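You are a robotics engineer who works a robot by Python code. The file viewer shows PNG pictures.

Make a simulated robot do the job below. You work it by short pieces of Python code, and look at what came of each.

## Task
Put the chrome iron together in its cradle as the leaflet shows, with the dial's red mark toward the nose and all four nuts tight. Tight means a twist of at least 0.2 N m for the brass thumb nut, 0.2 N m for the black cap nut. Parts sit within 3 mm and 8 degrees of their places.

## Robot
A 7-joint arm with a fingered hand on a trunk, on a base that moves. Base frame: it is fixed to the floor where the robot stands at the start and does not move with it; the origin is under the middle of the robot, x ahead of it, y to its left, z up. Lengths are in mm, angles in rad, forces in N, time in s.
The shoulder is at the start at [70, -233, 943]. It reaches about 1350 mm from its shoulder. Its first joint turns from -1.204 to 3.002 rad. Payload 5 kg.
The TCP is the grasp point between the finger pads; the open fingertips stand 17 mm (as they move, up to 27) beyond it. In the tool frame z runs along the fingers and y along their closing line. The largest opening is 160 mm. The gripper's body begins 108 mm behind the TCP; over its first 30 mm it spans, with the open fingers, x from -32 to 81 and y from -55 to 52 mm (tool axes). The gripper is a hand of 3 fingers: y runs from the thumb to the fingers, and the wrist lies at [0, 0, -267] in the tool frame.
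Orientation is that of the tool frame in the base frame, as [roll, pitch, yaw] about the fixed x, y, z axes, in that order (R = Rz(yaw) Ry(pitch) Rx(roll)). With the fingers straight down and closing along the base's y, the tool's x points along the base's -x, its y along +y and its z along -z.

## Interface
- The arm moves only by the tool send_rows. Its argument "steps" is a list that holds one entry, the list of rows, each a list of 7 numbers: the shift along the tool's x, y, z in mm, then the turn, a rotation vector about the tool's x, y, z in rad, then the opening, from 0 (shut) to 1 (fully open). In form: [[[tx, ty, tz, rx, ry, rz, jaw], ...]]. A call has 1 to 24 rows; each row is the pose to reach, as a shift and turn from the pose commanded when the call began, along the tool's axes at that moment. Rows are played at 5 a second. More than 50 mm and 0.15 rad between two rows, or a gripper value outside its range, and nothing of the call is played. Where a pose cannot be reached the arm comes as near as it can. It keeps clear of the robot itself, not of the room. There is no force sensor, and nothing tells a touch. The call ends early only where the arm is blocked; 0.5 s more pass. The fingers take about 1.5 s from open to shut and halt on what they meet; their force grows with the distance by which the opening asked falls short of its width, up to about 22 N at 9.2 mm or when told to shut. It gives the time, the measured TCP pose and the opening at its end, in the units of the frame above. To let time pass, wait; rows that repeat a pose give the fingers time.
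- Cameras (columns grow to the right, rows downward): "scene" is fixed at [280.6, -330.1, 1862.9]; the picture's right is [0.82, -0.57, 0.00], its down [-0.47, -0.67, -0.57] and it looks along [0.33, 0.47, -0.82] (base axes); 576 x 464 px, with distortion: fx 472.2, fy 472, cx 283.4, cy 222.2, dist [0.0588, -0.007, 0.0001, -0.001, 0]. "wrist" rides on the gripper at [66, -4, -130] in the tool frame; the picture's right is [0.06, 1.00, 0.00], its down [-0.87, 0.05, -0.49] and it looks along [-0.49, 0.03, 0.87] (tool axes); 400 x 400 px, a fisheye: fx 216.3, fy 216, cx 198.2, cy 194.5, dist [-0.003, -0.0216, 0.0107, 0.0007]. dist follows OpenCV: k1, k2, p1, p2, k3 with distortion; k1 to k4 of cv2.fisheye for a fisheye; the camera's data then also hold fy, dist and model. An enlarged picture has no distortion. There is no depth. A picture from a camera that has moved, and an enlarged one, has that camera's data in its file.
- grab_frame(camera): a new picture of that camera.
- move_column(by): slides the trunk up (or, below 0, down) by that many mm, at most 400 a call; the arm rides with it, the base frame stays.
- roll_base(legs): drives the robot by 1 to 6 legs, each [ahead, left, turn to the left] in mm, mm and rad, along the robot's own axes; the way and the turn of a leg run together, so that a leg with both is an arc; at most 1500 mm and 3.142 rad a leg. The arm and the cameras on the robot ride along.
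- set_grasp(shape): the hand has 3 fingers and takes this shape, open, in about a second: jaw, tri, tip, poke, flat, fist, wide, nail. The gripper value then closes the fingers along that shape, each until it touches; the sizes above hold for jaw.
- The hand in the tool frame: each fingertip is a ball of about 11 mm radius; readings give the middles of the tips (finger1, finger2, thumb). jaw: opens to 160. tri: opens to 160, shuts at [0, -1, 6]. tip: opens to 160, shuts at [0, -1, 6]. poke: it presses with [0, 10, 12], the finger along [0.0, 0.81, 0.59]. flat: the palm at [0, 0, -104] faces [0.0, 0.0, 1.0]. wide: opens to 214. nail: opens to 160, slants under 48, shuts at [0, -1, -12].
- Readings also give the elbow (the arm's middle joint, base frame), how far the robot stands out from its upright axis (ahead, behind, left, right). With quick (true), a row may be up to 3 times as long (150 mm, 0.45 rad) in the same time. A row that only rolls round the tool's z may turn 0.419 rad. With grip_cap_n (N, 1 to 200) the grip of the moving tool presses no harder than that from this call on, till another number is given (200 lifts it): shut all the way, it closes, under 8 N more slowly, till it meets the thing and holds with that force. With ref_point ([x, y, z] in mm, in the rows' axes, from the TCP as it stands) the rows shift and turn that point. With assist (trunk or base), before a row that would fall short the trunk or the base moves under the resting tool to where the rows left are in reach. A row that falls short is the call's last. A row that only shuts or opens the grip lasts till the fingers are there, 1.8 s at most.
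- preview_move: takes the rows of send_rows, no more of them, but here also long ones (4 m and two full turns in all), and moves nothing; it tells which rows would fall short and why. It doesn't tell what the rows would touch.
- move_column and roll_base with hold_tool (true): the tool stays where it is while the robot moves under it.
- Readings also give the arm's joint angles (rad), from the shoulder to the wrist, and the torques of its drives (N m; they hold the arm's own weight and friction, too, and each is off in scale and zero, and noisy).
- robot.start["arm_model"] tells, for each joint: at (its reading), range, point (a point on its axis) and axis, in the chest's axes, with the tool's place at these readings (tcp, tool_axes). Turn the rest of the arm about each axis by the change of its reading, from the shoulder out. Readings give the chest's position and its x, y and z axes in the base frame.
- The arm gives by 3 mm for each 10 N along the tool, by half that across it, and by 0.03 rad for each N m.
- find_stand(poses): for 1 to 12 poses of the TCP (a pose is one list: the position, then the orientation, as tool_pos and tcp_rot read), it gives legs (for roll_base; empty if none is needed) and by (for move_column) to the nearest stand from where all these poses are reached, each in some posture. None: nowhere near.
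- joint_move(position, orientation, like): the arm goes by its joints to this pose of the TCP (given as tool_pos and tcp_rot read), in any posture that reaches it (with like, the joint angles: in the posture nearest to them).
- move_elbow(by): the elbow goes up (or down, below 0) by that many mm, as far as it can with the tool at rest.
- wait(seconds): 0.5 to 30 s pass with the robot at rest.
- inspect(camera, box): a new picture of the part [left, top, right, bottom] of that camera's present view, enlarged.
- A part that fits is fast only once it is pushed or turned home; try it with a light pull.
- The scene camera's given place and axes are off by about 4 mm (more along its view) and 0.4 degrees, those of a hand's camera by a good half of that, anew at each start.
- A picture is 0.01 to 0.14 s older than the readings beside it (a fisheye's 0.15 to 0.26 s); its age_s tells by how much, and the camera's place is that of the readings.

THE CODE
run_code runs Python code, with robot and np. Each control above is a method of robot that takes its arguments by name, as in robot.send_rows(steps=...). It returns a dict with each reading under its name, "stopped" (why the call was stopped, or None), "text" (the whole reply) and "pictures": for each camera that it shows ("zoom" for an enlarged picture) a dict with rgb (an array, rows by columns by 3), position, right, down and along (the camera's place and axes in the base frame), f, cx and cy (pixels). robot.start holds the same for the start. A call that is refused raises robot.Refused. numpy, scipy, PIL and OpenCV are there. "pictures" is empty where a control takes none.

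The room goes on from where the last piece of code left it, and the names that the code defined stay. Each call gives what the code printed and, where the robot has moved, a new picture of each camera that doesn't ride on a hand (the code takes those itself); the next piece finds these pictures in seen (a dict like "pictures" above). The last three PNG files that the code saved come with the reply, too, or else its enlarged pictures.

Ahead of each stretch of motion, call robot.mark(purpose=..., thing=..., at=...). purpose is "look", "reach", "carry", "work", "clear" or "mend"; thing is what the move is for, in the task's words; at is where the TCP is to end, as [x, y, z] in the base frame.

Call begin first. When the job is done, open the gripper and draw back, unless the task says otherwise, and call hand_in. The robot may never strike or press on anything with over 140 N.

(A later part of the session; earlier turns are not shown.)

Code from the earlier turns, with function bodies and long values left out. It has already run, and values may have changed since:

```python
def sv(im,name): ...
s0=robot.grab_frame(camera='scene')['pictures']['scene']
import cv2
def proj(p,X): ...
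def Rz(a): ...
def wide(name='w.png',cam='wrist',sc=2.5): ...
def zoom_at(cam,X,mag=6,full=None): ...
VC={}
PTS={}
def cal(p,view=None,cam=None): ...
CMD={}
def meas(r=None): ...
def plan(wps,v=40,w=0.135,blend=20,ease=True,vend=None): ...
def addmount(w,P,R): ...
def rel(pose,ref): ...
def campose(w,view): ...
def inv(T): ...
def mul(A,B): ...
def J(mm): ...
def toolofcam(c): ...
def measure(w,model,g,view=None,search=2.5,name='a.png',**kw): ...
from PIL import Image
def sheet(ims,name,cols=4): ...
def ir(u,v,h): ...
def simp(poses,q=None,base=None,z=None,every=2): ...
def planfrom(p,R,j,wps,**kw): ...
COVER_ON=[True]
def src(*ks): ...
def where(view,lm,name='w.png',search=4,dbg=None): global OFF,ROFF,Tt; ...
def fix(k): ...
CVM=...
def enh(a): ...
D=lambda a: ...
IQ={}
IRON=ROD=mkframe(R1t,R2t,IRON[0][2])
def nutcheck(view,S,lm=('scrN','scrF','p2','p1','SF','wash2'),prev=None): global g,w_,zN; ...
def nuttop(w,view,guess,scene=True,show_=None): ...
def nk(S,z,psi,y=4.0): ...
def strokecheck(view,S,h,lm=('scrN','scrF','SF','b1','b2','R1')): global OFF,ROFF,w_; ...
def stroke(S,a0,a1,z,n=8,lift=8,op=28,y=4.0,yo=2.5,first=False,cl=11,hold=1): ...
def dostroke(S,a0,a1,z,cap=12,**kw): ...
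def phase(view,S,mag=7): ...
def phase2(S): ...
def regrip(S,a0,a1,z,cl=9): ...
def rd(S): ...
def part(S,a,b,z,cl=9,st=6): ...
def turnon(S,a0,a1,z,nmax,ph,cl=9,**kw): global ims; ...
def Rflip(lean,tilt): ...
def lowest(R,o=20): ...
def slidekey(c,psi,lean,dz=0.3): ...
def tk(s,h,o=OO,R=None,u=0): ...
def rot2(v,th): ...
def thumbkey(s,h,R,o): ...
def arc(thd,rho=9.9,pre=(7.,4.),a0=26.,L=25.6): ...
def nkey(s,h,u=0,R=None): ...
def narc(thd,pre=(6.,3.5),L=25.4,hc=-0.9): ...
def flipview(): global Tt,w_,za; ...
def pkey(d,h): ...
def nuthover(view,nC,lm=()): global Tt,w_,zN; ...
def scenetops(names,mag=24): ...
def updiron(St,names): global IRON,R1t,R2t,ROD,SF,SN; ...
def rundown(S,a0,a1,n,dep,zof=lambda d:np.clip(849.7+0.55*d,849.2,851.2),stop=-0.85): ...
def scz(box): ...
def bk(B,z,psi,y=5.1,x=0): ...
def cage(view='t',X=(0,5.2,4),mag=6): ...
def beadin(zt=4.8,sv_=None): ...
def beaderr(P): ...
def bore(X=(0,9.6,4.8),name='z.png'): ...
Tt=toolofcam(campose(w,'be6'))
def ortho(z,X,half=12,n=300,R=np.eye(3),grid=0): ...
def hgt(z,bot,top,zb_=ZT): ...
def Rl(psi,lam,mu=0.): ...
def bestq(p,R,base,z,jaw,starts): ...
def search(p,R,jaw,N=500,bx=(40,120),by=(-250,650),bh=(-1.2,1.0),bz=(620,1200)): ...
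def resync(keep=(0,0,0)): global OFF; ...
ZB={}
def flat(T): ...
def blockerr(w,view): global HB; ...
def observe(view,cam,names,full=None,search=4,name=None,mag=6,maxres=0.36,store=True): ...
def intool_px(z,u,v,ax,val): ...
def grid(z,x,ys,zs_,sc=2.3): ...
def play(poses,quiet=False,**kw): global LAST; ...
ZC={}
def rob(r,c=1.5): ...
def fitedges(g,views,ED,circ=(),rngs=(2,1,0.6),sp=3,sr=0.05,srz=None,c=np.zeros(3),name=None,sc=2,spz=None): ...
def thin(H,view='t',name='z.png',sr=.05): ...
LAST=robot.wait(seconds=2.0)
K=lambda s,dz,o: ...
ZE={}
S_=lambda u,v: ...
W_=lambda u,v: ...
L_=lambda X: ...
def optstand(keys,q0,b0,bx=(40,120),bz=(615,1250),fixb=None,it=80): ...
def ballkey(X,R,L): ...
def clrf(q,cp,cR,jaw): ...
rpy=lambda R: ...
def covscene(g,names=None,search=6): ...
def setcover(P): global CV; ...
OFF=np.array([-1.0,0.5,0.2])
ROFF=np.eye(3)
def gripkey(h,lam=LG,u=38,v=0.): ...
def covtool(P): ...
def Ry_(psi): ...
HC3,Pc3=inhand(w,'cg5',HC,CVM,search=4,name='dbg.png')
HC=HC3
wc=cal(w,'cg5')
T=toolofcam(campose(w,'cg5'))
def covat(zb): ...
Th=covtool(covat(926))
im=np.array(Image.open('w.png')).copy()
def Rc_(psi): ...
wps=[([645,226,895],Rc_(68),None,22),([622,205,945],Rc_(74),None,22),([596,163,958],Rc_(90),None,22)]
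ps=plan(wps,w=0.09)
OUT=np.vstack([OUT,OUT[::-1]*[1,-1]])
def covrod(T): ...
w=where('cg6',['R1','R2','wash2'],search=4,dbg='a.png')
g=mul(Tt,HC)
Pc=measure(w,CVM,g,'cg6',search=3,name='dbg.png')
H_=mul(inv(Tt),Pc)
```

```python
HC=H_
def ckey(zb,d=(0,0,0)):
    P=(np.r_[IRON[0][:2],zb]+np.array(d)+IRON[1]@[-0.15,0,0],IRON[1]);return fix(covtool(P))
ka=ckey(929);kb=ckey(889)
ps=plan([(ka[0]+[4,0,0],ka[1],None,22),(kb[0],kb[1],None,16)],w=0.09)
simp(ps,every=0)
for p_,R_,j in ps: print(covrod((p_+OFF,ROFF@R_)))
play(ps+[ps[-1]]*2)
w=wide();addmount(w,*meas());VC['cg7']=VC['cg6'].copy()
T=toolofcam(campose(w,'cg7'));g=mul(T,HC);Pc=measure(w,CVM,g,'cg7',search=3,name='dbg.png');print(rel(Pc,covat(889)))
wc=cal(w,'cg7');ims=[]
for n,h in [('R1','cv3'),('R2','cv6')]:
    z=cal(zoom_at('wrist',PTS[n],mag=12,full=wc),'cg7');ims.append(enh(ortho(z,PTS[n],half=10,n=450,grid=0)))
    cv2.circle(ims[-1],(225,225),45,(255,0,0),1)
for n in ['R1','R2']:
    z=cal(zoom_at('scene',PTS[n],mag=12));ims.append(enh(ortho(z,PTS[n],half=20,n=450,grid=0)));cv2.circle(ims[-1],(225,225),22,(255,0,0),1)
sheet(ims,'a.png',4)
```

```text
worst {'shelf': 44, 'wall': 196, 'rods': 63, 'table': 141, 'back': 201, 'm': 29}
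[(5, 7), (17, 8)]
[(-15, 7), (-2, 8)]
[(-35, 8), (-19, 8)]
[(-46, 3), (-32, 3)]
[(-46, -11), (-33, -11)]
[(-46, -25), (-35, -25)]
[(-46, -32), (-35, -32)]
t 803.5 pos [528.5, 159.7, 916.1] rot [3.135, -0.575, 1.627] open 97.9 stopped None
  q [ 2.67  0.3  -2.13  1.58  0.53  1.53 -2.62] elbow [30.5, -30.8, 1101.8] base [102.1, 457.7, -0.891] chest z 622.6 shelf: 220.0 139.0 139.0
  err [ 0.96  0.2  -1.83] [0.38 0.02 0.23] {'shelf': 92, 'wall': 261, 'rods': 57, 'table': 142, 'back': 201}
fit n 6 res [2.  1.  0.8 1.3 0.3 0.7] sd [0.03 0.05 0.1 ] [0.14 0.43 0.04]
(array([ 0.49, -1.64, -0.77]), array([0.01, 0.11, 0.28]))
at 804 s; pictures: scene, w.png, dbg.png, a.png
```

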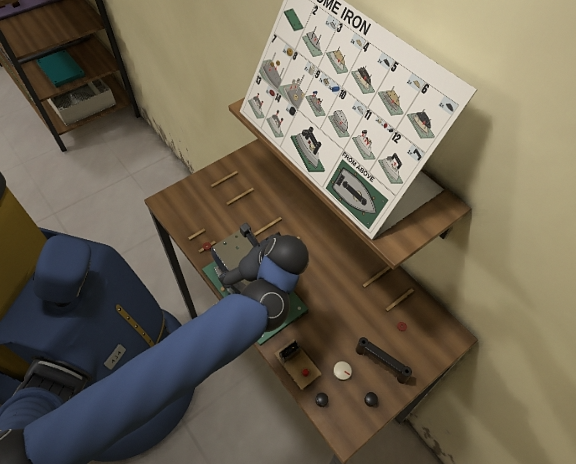

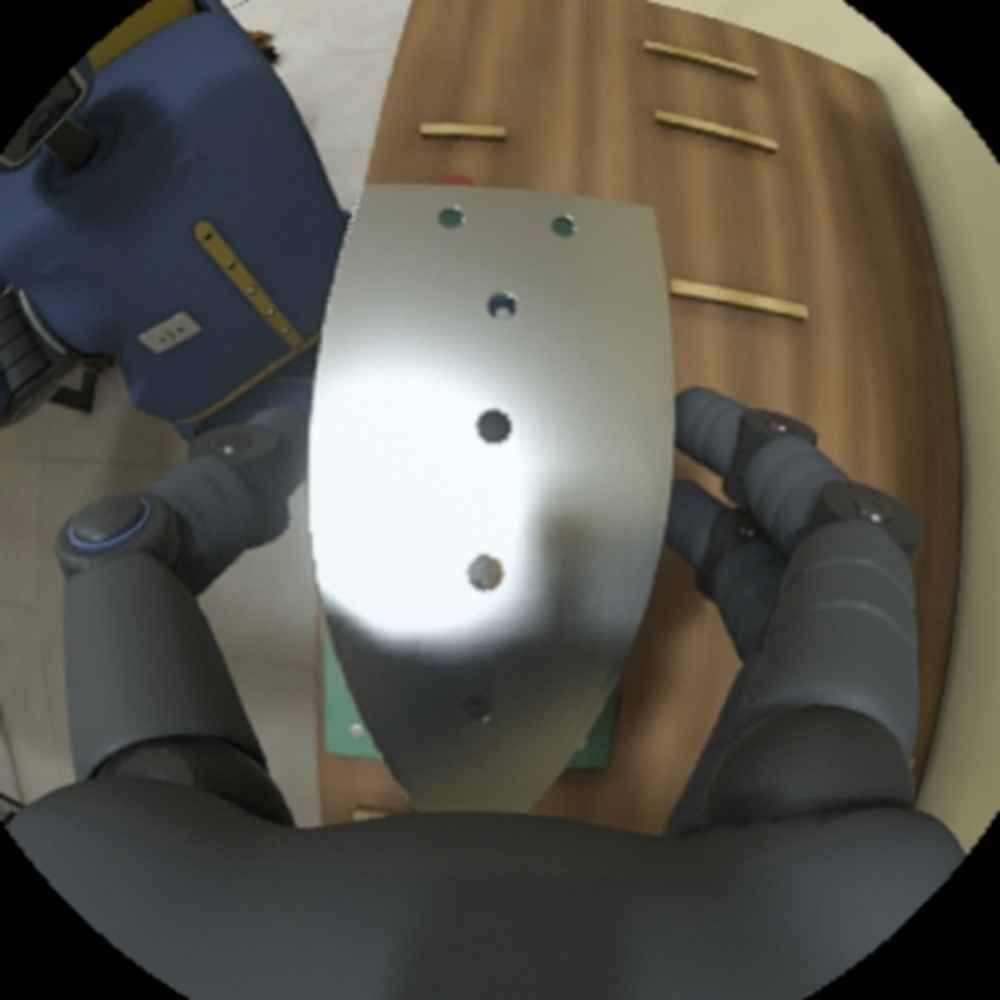

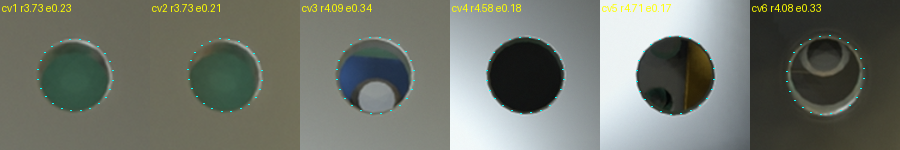

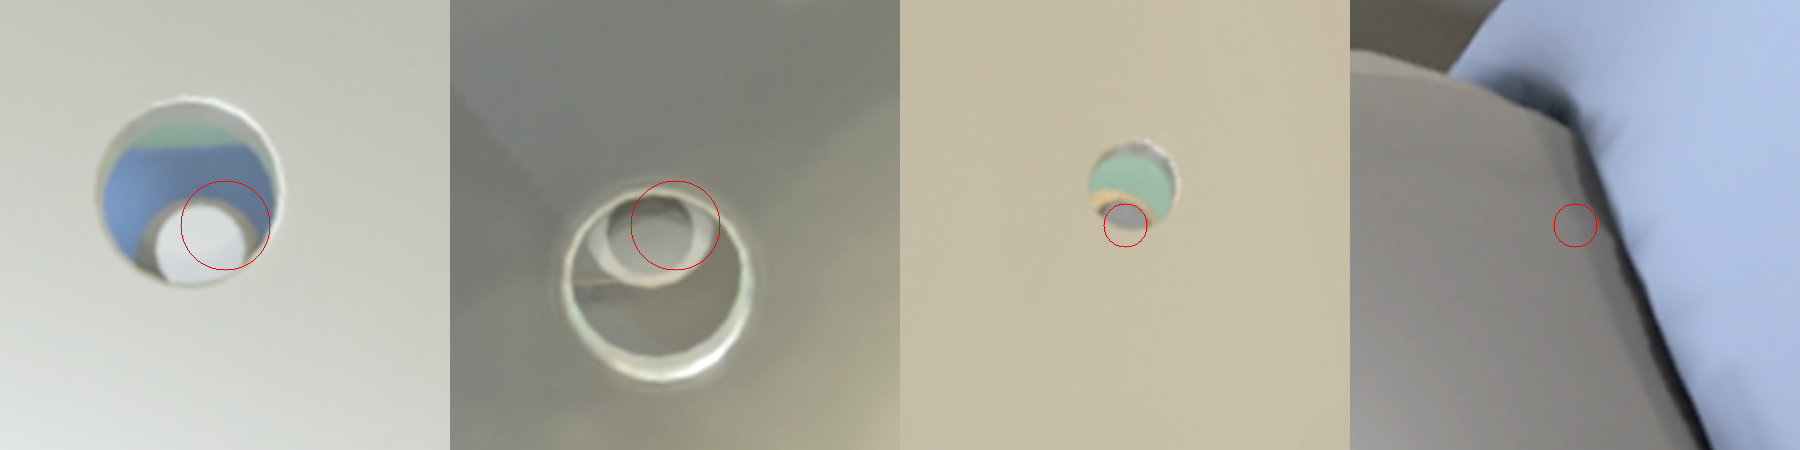

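```python
p,R=CMD['p'].copy(),CMD['R'].copy();j=CMD['jaw']
p1=p+[0.35,0,0]
ps=[(p1+[0,0,-dz],R,j) for dz in [0.5,2,4,6.5,9.5,13,15,15]]
play(ps)
w=wide();addmount(w,*meas());VC['cg8']=VC['cg6'].copy()
T=toolofcam(campose(w,'cg8'));g=mul(T,HC);Pc=measure(w,CVM,g,'cg8',search=3,name='dbg.png');print(rel(Pc,covat(874)),rel(mul(inv(T),Pc),HC))
print(LAST['joint torques'])
```

```text
t 805.3 pos [527.7, 156.7, 903.5] rot [3.133, -0.575, 1.627] open 97.9 stopped None
  q [ 2.68  0.29 -2.16  1.6   0.55  1.51 -2.64] elbow [25.4, -29.2, 1102.3] base [102.2, 457.7, -0.891] chest z 622.6 shelf: 221.0 139.0 139.0
  err [-0.19 -2.8   0.57] [ 0.38 -0.07  0.17] {'shelf': 92, 'wall': 261, 'rods': 52, 'table': 129, 'back': 201}
fit n 5 res [1.8 0.6 1.  0.9 0.7] sd [0.04 0.05 0.16] [0.26 0.43 0.05]
(array([ 0.27, -0.76,  0.01]), array([-0.18, -0.06,  0.27])) (array([ 0.13,  0.03, -0.14]), array([ 0.14, -0.26, -0.03]))
[36.16, 3.31, 12.8, -17.15, 1.02, -0.52, -0.19]
at 806 s; pictures: scene, w.png, dbg.png
```

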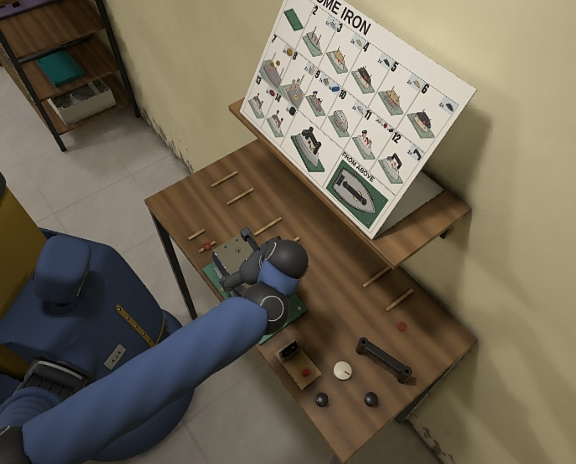

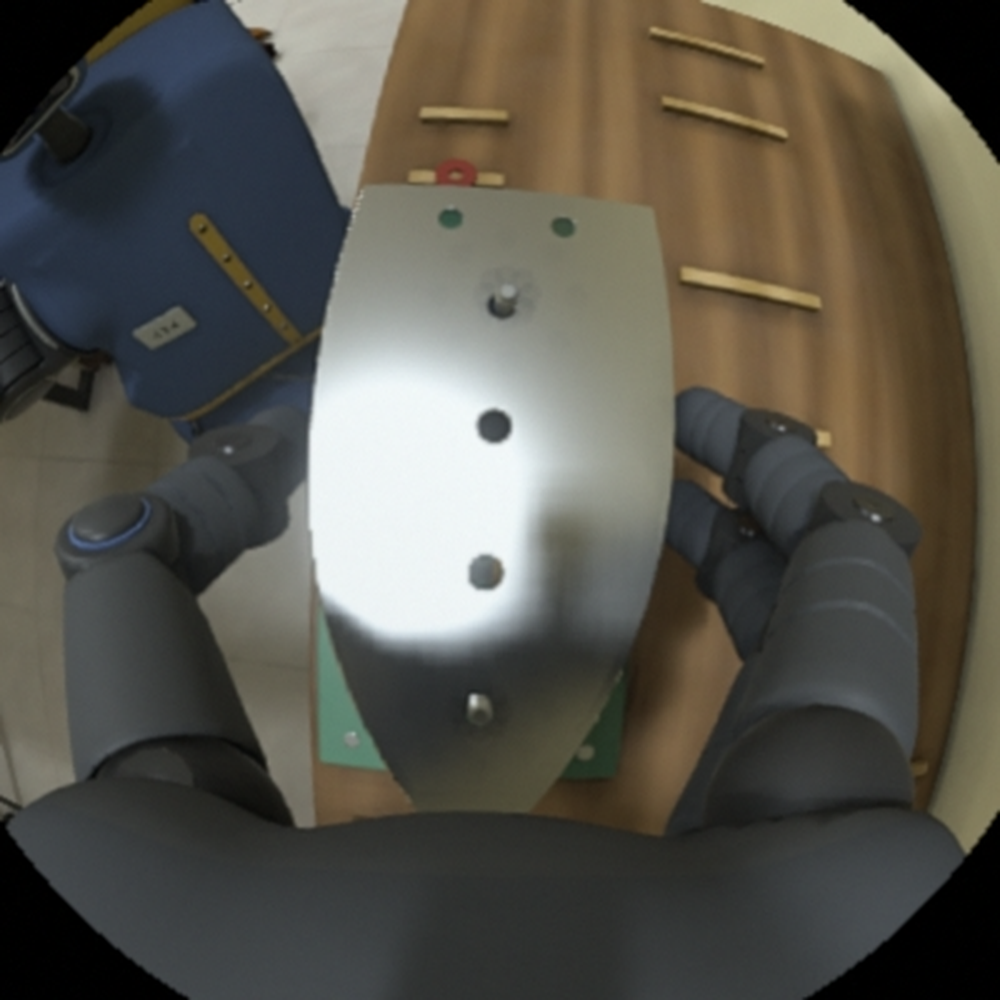

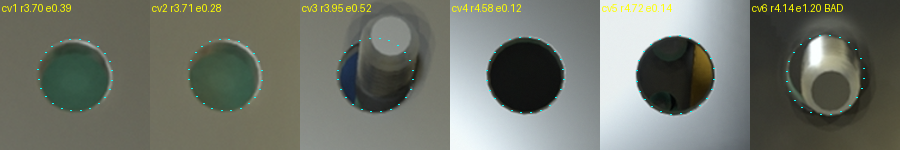

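```python
p,R=CMD['p'].copy(),CMD['R'].copy()
ps=plan([(p+[0.4,0,-40],R,None,12),(p+[0.4,0,-51],R,None,5)])
play(ps+[ps[-1]]*2)
w=wide();addmount(w,*meas());VC['cg9']=VC['cg6'].copy()
T=toolofcam(campose(w,'cg9'));g=mul(T,HC);Pc=measure(w,CVM,g,'cg9',search=3,name='dbg.png');print(rel(Pc,covat(819.45)),rel(mul(inv(T),Pc),HC))
print(LAST['joint torques'])
zs=zoom_at('scene',ir(0,-20,20),mag=6,full=cal(s0));sv(zs['rgb'],'a.png')
```

```text
t 807.5 pos [528.7, 157.5, 852.4] rot [3.135, -0.575, 1.627] open 98.0 stopped None
  q [ 2.72  0.27 -2.27  1.69  0.53  1.42 -2.75] elbow [28.7, -8.1, 1115.4] base [102.2, 457.7, -0.891] chest z 622.3 shelf: 232.0 147.0 147.0
  err [ 0.41 -2.    0.47] [0.38 0.02 0.23] {'shelf': 100, 'wall': 262, 'rods': 19, 'table': 78, 'back': 200}
fit n 5 res [2.3 1.  2.3 1.5 1. ] sd [0.04 0.05 0.16] [0.26 0.43 0.06]
(array([0.32, 0.04, 2.42]), array([-0.27,  0.22,  0.44])) (array([-0.15,  0.11, -0.92]), array([-0.03, -0.01,  0.03]))
[35.23, 4.3, 11.07, -17.44, 1.15, -0.52, -0.12]
at 808 s; pictures: scene, w.png, dbg.png, a.png
```

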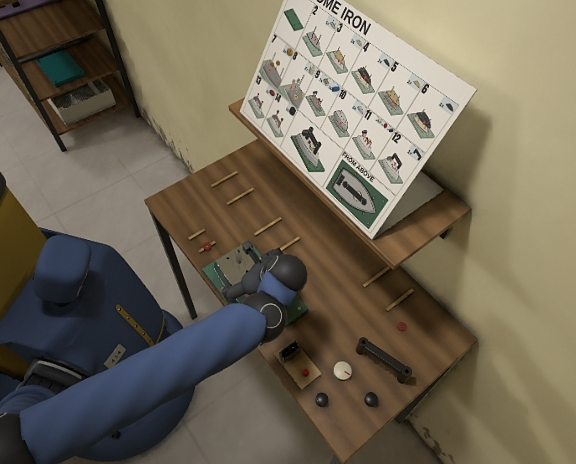

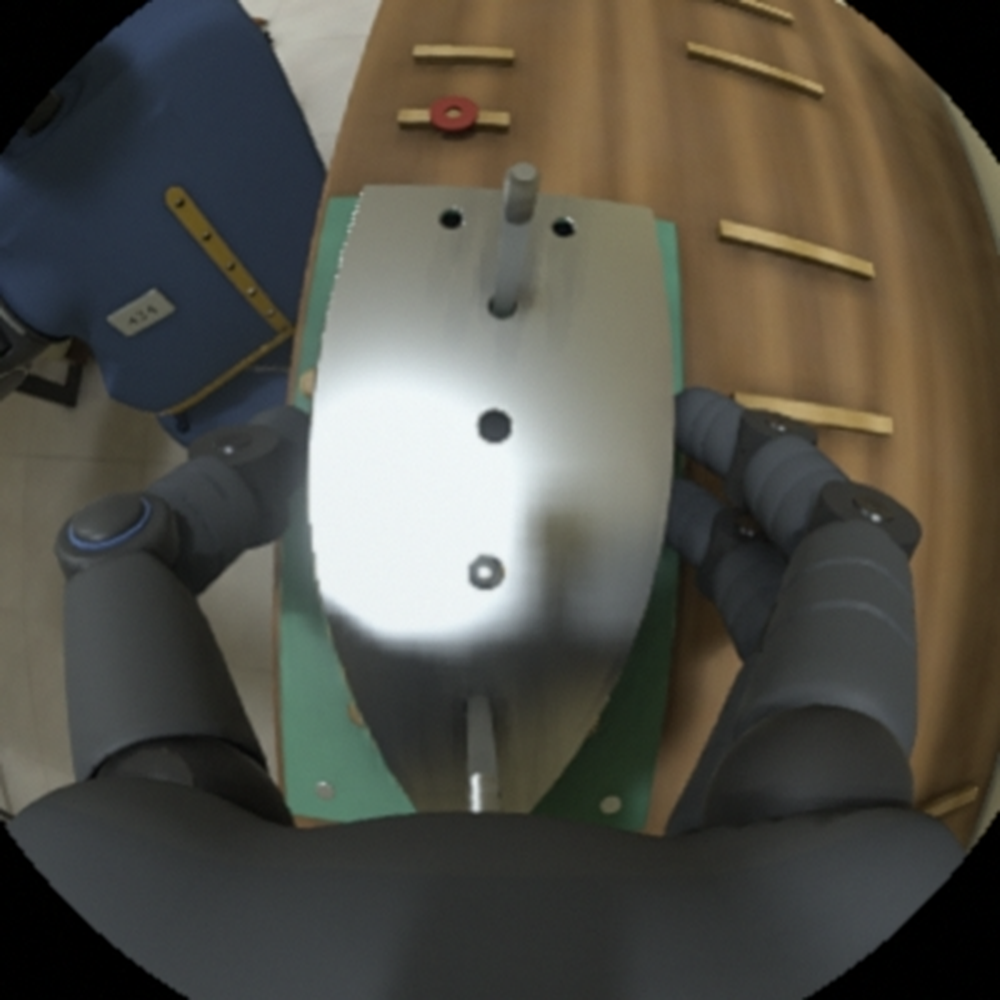

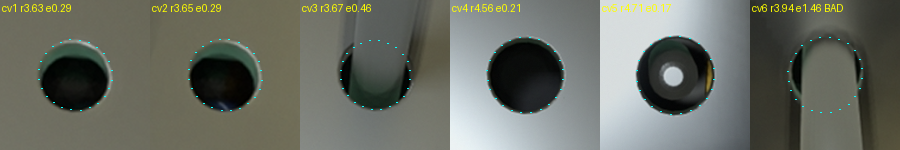

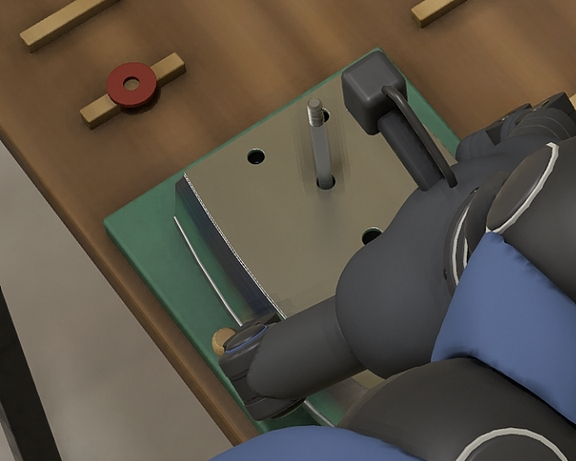

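```python
p,R=CMD['p'].copy(),CMD['R'].copy();j=CMD['jaw']
play([(p+[0,0,-dz],R,j) for dz in [1.5,3,4,4,4]])
print(LAST['joint torques'])
w=wide();addmount(w,*meas());VC['cg10']=VC['cg6'].copy()
T=toolofcam(campose(w,'cg10'));g=mul(T,HC);Pc=measure(w,CVM,g,'cg10',search=3,name='dbg.png');print(rel(Pc,covat(819.45)),rel(mul(inv(T),Pc),HC))
zs=zoom_at('scene',ir(-20,-45,10),mag=12,full=cal(s0));sv(zs['rgb'],'a.png')
```

```text
t 808.6 pos [528.8, 159.0, 848.0] rot [3.133, -0.575, 1.627] open 97.8 stopped None
  q [ 2.72  0.27 -2.27  1.7   0.53  1.41 -2.75] elbow [29.6, -7.9, 1118.5] base [102.2, 457.7, -0.891] chest z 622.3 shelf: 231.0 147.0 147.0
  err [ 0.51 -0.5   0.07] [ 0.38 -0.07  0.17] {'shelf': 100, 'wall': 261, 'rods': 14, 'table': 72, 'back': 200}
[34.43, 3.76, 10.93, -16.52, 1.17, -0.44, -0.16]
fit n 5 res [2.2 0.3 1.7 0.8 0.9] sd [0.04 0.05 0.16] [0.26 0.43 0.05]
(array([0.28, 0.39, 0.02]), array([-0.26,  0.12,  0.3 ])) (array([-0.02,  0.01, -0.59]), array([-0.03, -0.17,  0.02]))
at 809 s; pictures: scene, w.png, dbg.png, a.png
```

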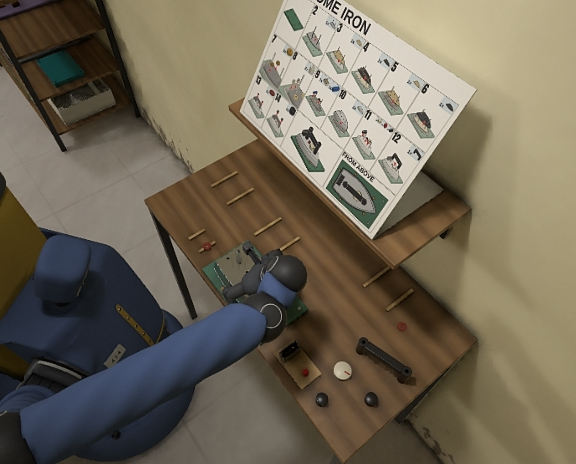

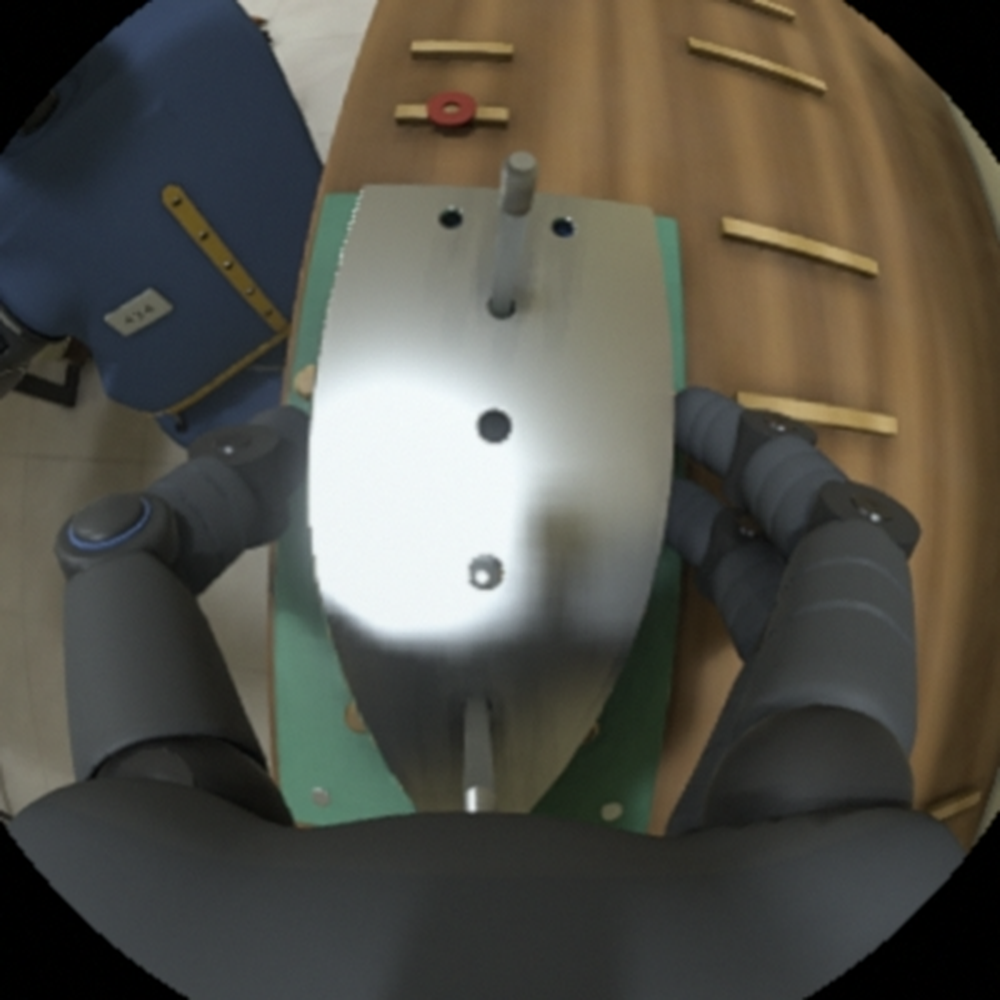

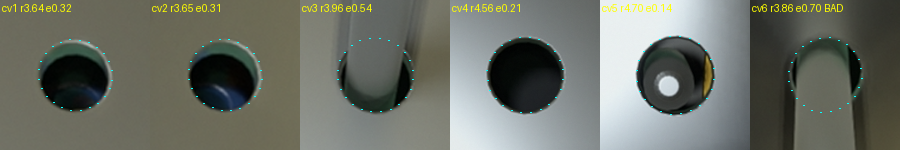

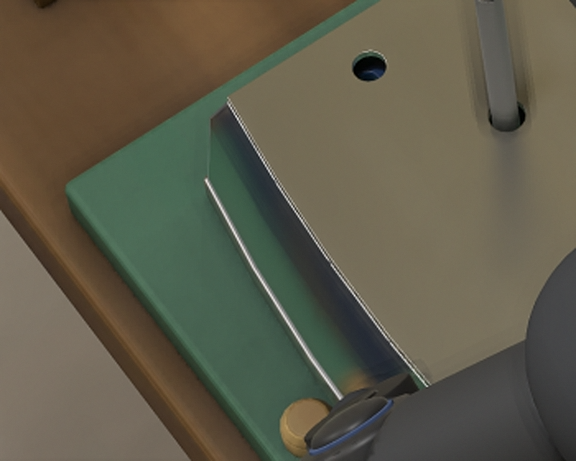

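```python
p,R=CMD['p'].copy(),CMD['R'].copy()
robot.mark(purpose='clear',thing='chrome cover',at=[float(p[0]),float(p[1]),float(p[2]+105)])
play([(p+[0,0,-0.3],R,J(96)),(p+[0,0,-0.3],R,J(104)),(p,R,J(113)),(p,R,J(120))],quiet=True)
ps=plan([(p+[0,0,40],R,J(122),20),(p+[0,0,105],R,J(122),32)])
simp(ps,every=0)
play(ps+[ps[-1]]*2);COVER_ON[0]=True
w=where('cg11',['R1','R2','wash2'],search=4,dbg='a.png')
Pc=measure(w,CVM,covat(819.45),'cg11',search=3,name='dbg.png');print(rel(Pc,covat(819.45)))
```

```text
worst {'shelf': 91, 'wall': 254, 'rods': 22, 'table': 80, 'back': 200, 'm': 24}
t 812.3 pos [526.8, 158.1, 953.2] rot [3.131, -0.569, 1.625] open 121.1 stopped None
  q [ 2.65  0.31 -2.05  1.52  0.49  1.6  -2.59] elbow [30.3, -43.2, 1094.6] base [102.2, 457.7, -0.891] chest z 622.3 shelf: 221.0 146.0 141.0
  err [-1.49 -1.4   0.27] [ 0.04 -0.19 -0.01] {'shelf': 99, 'wall': 263, 'rods': 79, 'table': 179, 'back': 202}
loc cg11 ['R1', 'R2', 'wash2'] res [0.2 0.2 0.2] world corr [ 0.1  -1.08 -0.07] [ 0.15  0.54 -0.28] sd [0.37 0.22 0.17]
true-cmd [-1.64 -0.84  0.32] [ 0.18  0.32 -0.25]
fit n 5 res [0.7 1.3 0.9 0.6 0.4] sd [0.06 0.08 0.48] [0.74 0.98 0.08]
(array([-0.51, -1.27, -0.39]), array([-0.93,  0.4 , -0.05]))
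at 812 s; pictures: scene, w.png, a.png, dbg.png
```

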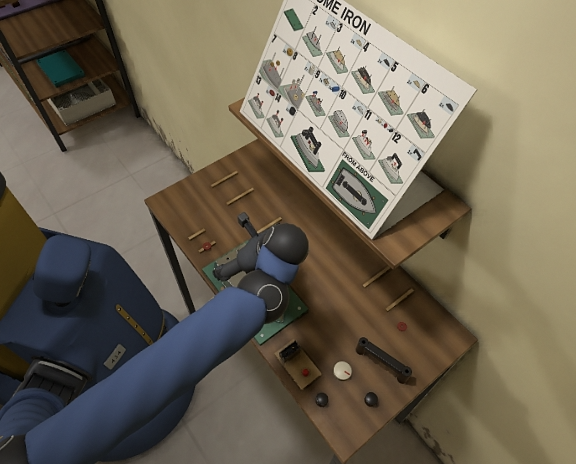

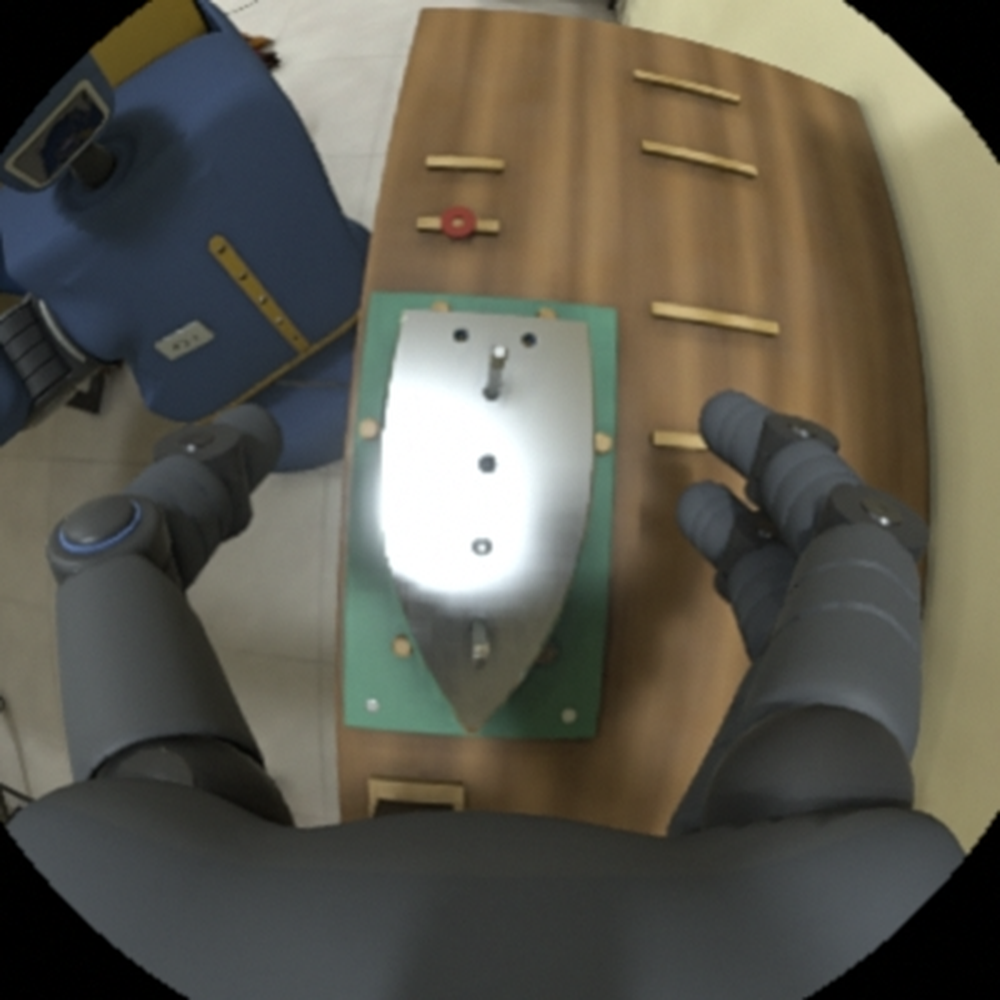

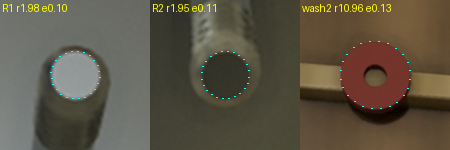

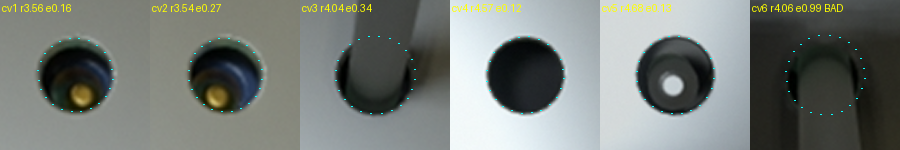

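```python
def zb(box,sc=1.6):
    z=robot.inspect(camera='scene',box=box)['pictures']['zoom'];return np.array(Image.fromarray(z['rgb']).resize((int(z['rgb'].shape[1]*sc),int(z['rgb'].shape[0]*sc)),Image.LANCZOS))
sheet([zb([340,108,402,168]),zb([368,128,430,188])],'a.png',2)
sheet([zb([240,80,302,140]),zb([275,110,345,180])],'b.png',2)
sheet([zb([320,150,400,230]),zb([270,325,420,420])],'c.png',2)
```

```text
at 812 s; pictures: a.png, b.png, c.png
```

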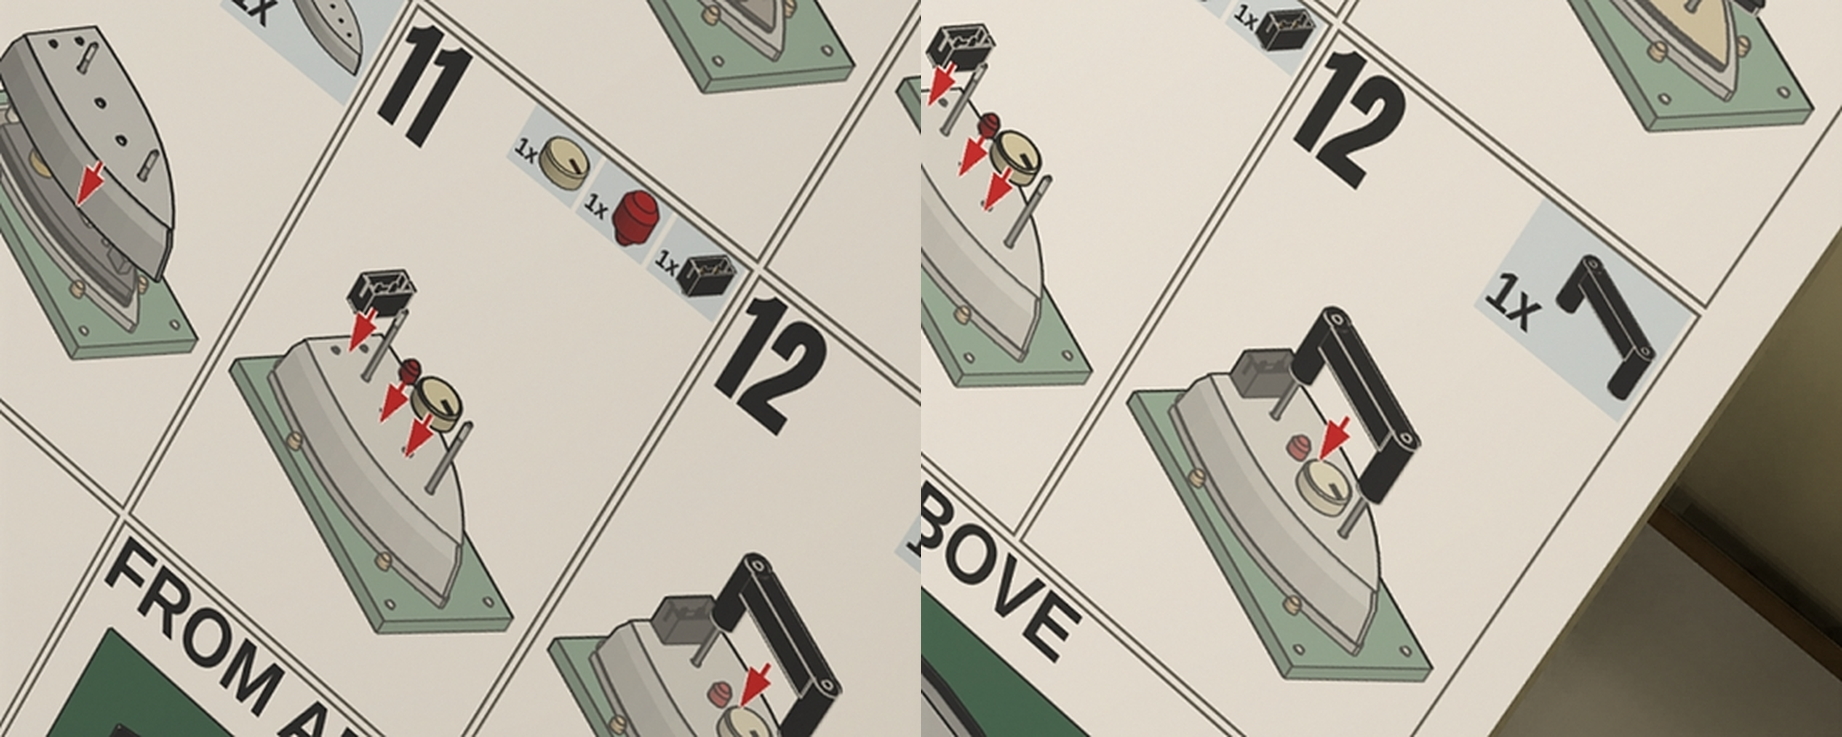

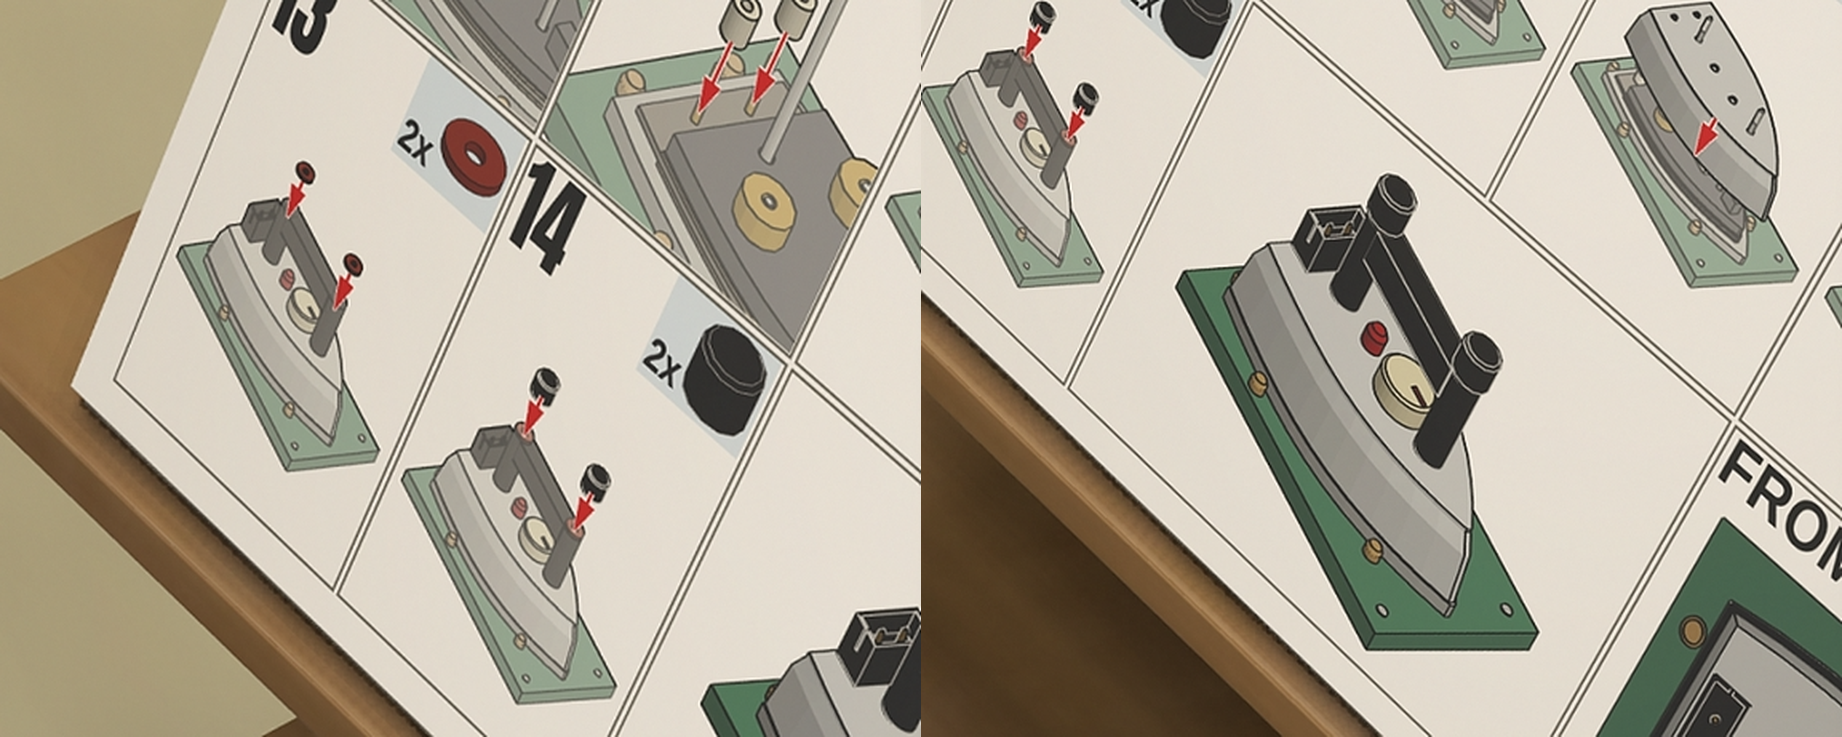

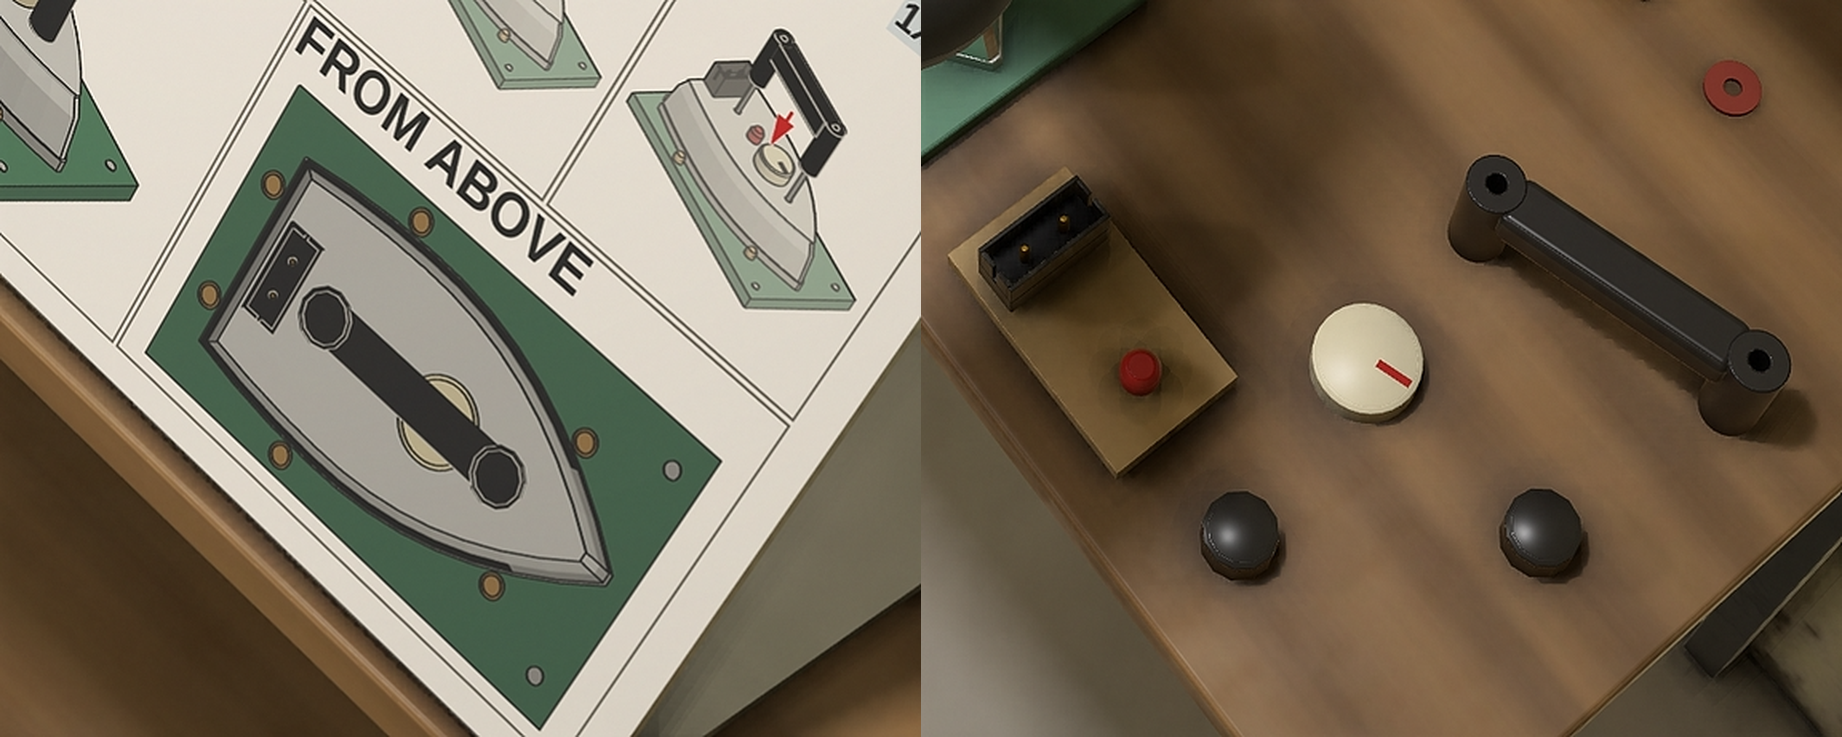

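```python
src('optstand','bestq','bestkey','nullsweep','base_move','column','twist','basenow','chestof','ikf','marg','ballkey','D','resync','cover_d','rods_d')
print(ZB.keys(),ZC.keys(),ZE.keys())
for nm,Z in [('B',ZB),('C',ZC),('E',ZE)]:
    print(nm,list(Z.values())[0]['position'])
sheet([enh(ZE['lamp']['rgb']),enh(ZE['sock']['rgb']),enh(ZE['cap']['rgb']),enh(ZC['sock']['rgb']),enh(ZB['dial']['rgb']),enh(ZC['dial']['rgb']),enh(ZB['cap']['rgb']),enh(ZC['cap']['rgb'])],'a.png',4)
```

```text
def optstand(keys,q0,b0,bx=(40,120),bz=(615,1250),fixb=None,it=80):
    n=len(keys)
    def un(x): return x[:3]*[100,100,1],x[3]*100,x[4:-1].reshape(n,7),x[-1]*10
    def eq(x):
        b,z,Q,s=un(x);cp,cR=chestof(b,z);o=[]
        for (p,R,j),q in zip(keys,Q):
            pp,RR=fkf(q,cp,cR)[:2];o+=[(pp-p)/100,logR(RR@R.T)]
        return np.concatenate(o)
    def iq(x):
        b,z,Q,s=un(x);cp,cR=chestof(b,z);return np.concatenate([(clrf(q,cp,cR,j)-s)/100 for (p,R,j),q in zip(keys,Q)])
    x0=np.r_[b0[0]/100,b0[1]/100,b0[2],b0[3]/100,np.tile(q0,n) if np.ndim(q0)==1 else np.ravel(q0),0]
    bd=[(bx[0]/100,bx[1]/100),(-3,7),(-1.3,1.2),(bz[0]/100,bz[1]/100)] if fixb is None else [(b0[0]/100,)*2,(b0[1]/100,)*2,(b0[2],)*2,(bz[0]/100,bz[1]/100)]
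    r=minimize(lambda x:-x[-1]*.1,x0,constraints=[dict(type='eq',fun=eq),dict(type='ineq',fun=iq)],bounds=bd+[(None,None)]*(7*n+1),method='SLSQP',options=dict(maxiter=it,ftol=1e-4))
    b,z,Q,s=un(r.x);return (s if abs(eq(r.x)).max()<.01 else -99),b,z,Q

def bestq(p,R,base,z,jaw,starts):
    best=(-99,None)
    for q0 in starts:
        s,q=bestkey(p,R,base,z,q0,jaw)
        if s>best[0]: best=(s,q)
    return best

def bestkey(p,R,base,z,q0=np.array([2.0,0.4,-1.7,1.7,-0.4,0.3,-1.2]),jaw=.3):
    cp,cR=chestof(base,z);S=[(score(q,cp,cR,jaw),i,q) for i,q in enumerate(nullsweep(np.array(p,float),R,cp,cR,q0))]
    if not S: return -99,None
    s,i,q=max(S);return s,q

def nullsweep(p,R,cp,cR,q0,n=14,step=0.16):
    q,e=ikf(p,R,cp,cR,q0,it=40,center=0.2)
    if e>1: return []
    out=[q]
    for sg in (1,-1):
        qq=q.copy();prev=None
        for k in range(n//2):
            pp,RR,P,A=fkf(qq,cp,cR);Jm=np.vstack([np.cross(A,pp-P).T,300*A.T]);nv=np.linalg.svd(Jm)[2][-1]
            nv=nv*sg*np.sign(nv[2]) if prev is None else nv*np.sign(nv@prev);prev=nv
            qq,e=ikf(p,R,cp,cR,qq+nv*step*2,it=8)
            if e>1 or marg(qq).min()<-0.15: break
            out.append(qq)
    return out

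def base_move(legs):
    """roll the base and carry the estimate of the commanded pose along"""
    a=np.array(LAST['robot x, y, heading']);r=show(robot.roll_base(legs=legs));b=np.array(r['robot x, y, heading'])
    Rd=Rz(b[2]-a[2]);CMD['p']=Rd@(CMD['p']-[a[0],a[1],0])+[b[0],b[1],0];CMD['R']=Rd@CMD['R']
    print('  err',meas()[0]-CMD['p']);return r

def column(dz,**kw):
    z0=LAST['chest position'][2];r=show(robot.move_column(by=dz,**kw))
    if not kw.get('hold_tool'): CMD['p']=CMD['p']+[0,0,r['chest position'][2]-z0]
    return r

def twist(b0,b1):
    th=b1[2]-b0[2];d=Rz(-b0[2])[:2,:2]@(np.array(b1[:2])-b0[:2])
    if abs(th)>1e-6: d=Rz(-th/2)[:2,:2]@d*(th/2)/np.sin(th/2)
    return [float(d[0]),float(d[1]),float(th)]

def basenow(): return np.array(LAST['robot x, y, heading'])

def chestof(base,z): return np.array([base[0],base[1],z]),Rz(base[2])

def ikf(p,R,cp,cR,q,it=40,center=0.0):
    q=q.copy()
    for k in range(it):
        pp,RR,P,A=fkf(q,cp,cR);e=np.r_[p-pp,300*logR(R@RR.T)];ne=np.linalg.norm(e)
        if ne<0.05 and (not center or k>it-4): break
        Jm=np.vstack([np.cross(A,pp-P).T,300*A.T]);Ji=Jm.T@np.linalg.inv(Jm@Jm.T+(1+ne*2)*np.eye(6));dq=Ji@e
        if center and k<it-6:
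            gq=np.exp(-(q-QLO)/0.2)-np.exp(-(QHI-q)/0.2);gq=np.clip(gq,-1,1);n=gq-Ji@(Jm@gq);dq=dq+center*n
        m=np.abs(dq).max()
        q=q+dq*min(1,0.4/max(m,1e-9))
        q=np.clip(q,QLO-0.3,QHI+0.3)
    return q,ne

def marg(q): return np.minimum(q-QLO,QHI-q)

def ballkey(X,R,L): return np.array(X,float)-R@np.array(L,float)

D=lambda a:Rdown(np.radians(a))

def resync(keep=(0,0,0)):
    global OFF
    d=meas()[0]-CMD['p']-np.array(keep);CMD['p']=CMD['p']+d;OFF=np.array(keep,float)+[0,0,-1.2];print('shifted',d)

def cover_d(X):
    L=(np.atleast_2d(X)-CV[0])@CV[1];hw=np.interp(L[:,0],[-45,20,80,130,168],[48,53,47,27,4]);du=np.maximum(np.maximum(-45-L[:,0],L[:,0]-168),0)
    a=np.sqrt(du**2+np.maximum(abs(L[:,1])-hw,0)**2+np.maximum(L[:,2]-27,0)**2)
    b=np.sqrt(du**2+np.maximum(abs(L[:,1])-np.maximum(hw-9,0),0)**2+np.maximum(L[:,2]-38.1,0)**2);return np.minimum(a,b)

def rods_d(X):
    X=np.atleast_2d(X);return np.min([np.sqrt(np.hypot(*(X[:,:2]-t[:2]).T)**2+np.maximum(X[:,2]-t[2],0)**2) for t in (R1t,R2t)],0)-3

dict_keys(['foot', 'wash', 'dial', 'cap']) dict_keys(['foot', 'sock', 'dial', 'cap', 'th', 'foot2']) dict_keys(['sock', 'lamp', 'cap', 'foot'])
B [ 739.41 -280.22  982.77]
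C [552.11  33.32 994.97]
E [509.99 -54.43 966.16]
at 812 s; pictures: a.png
```

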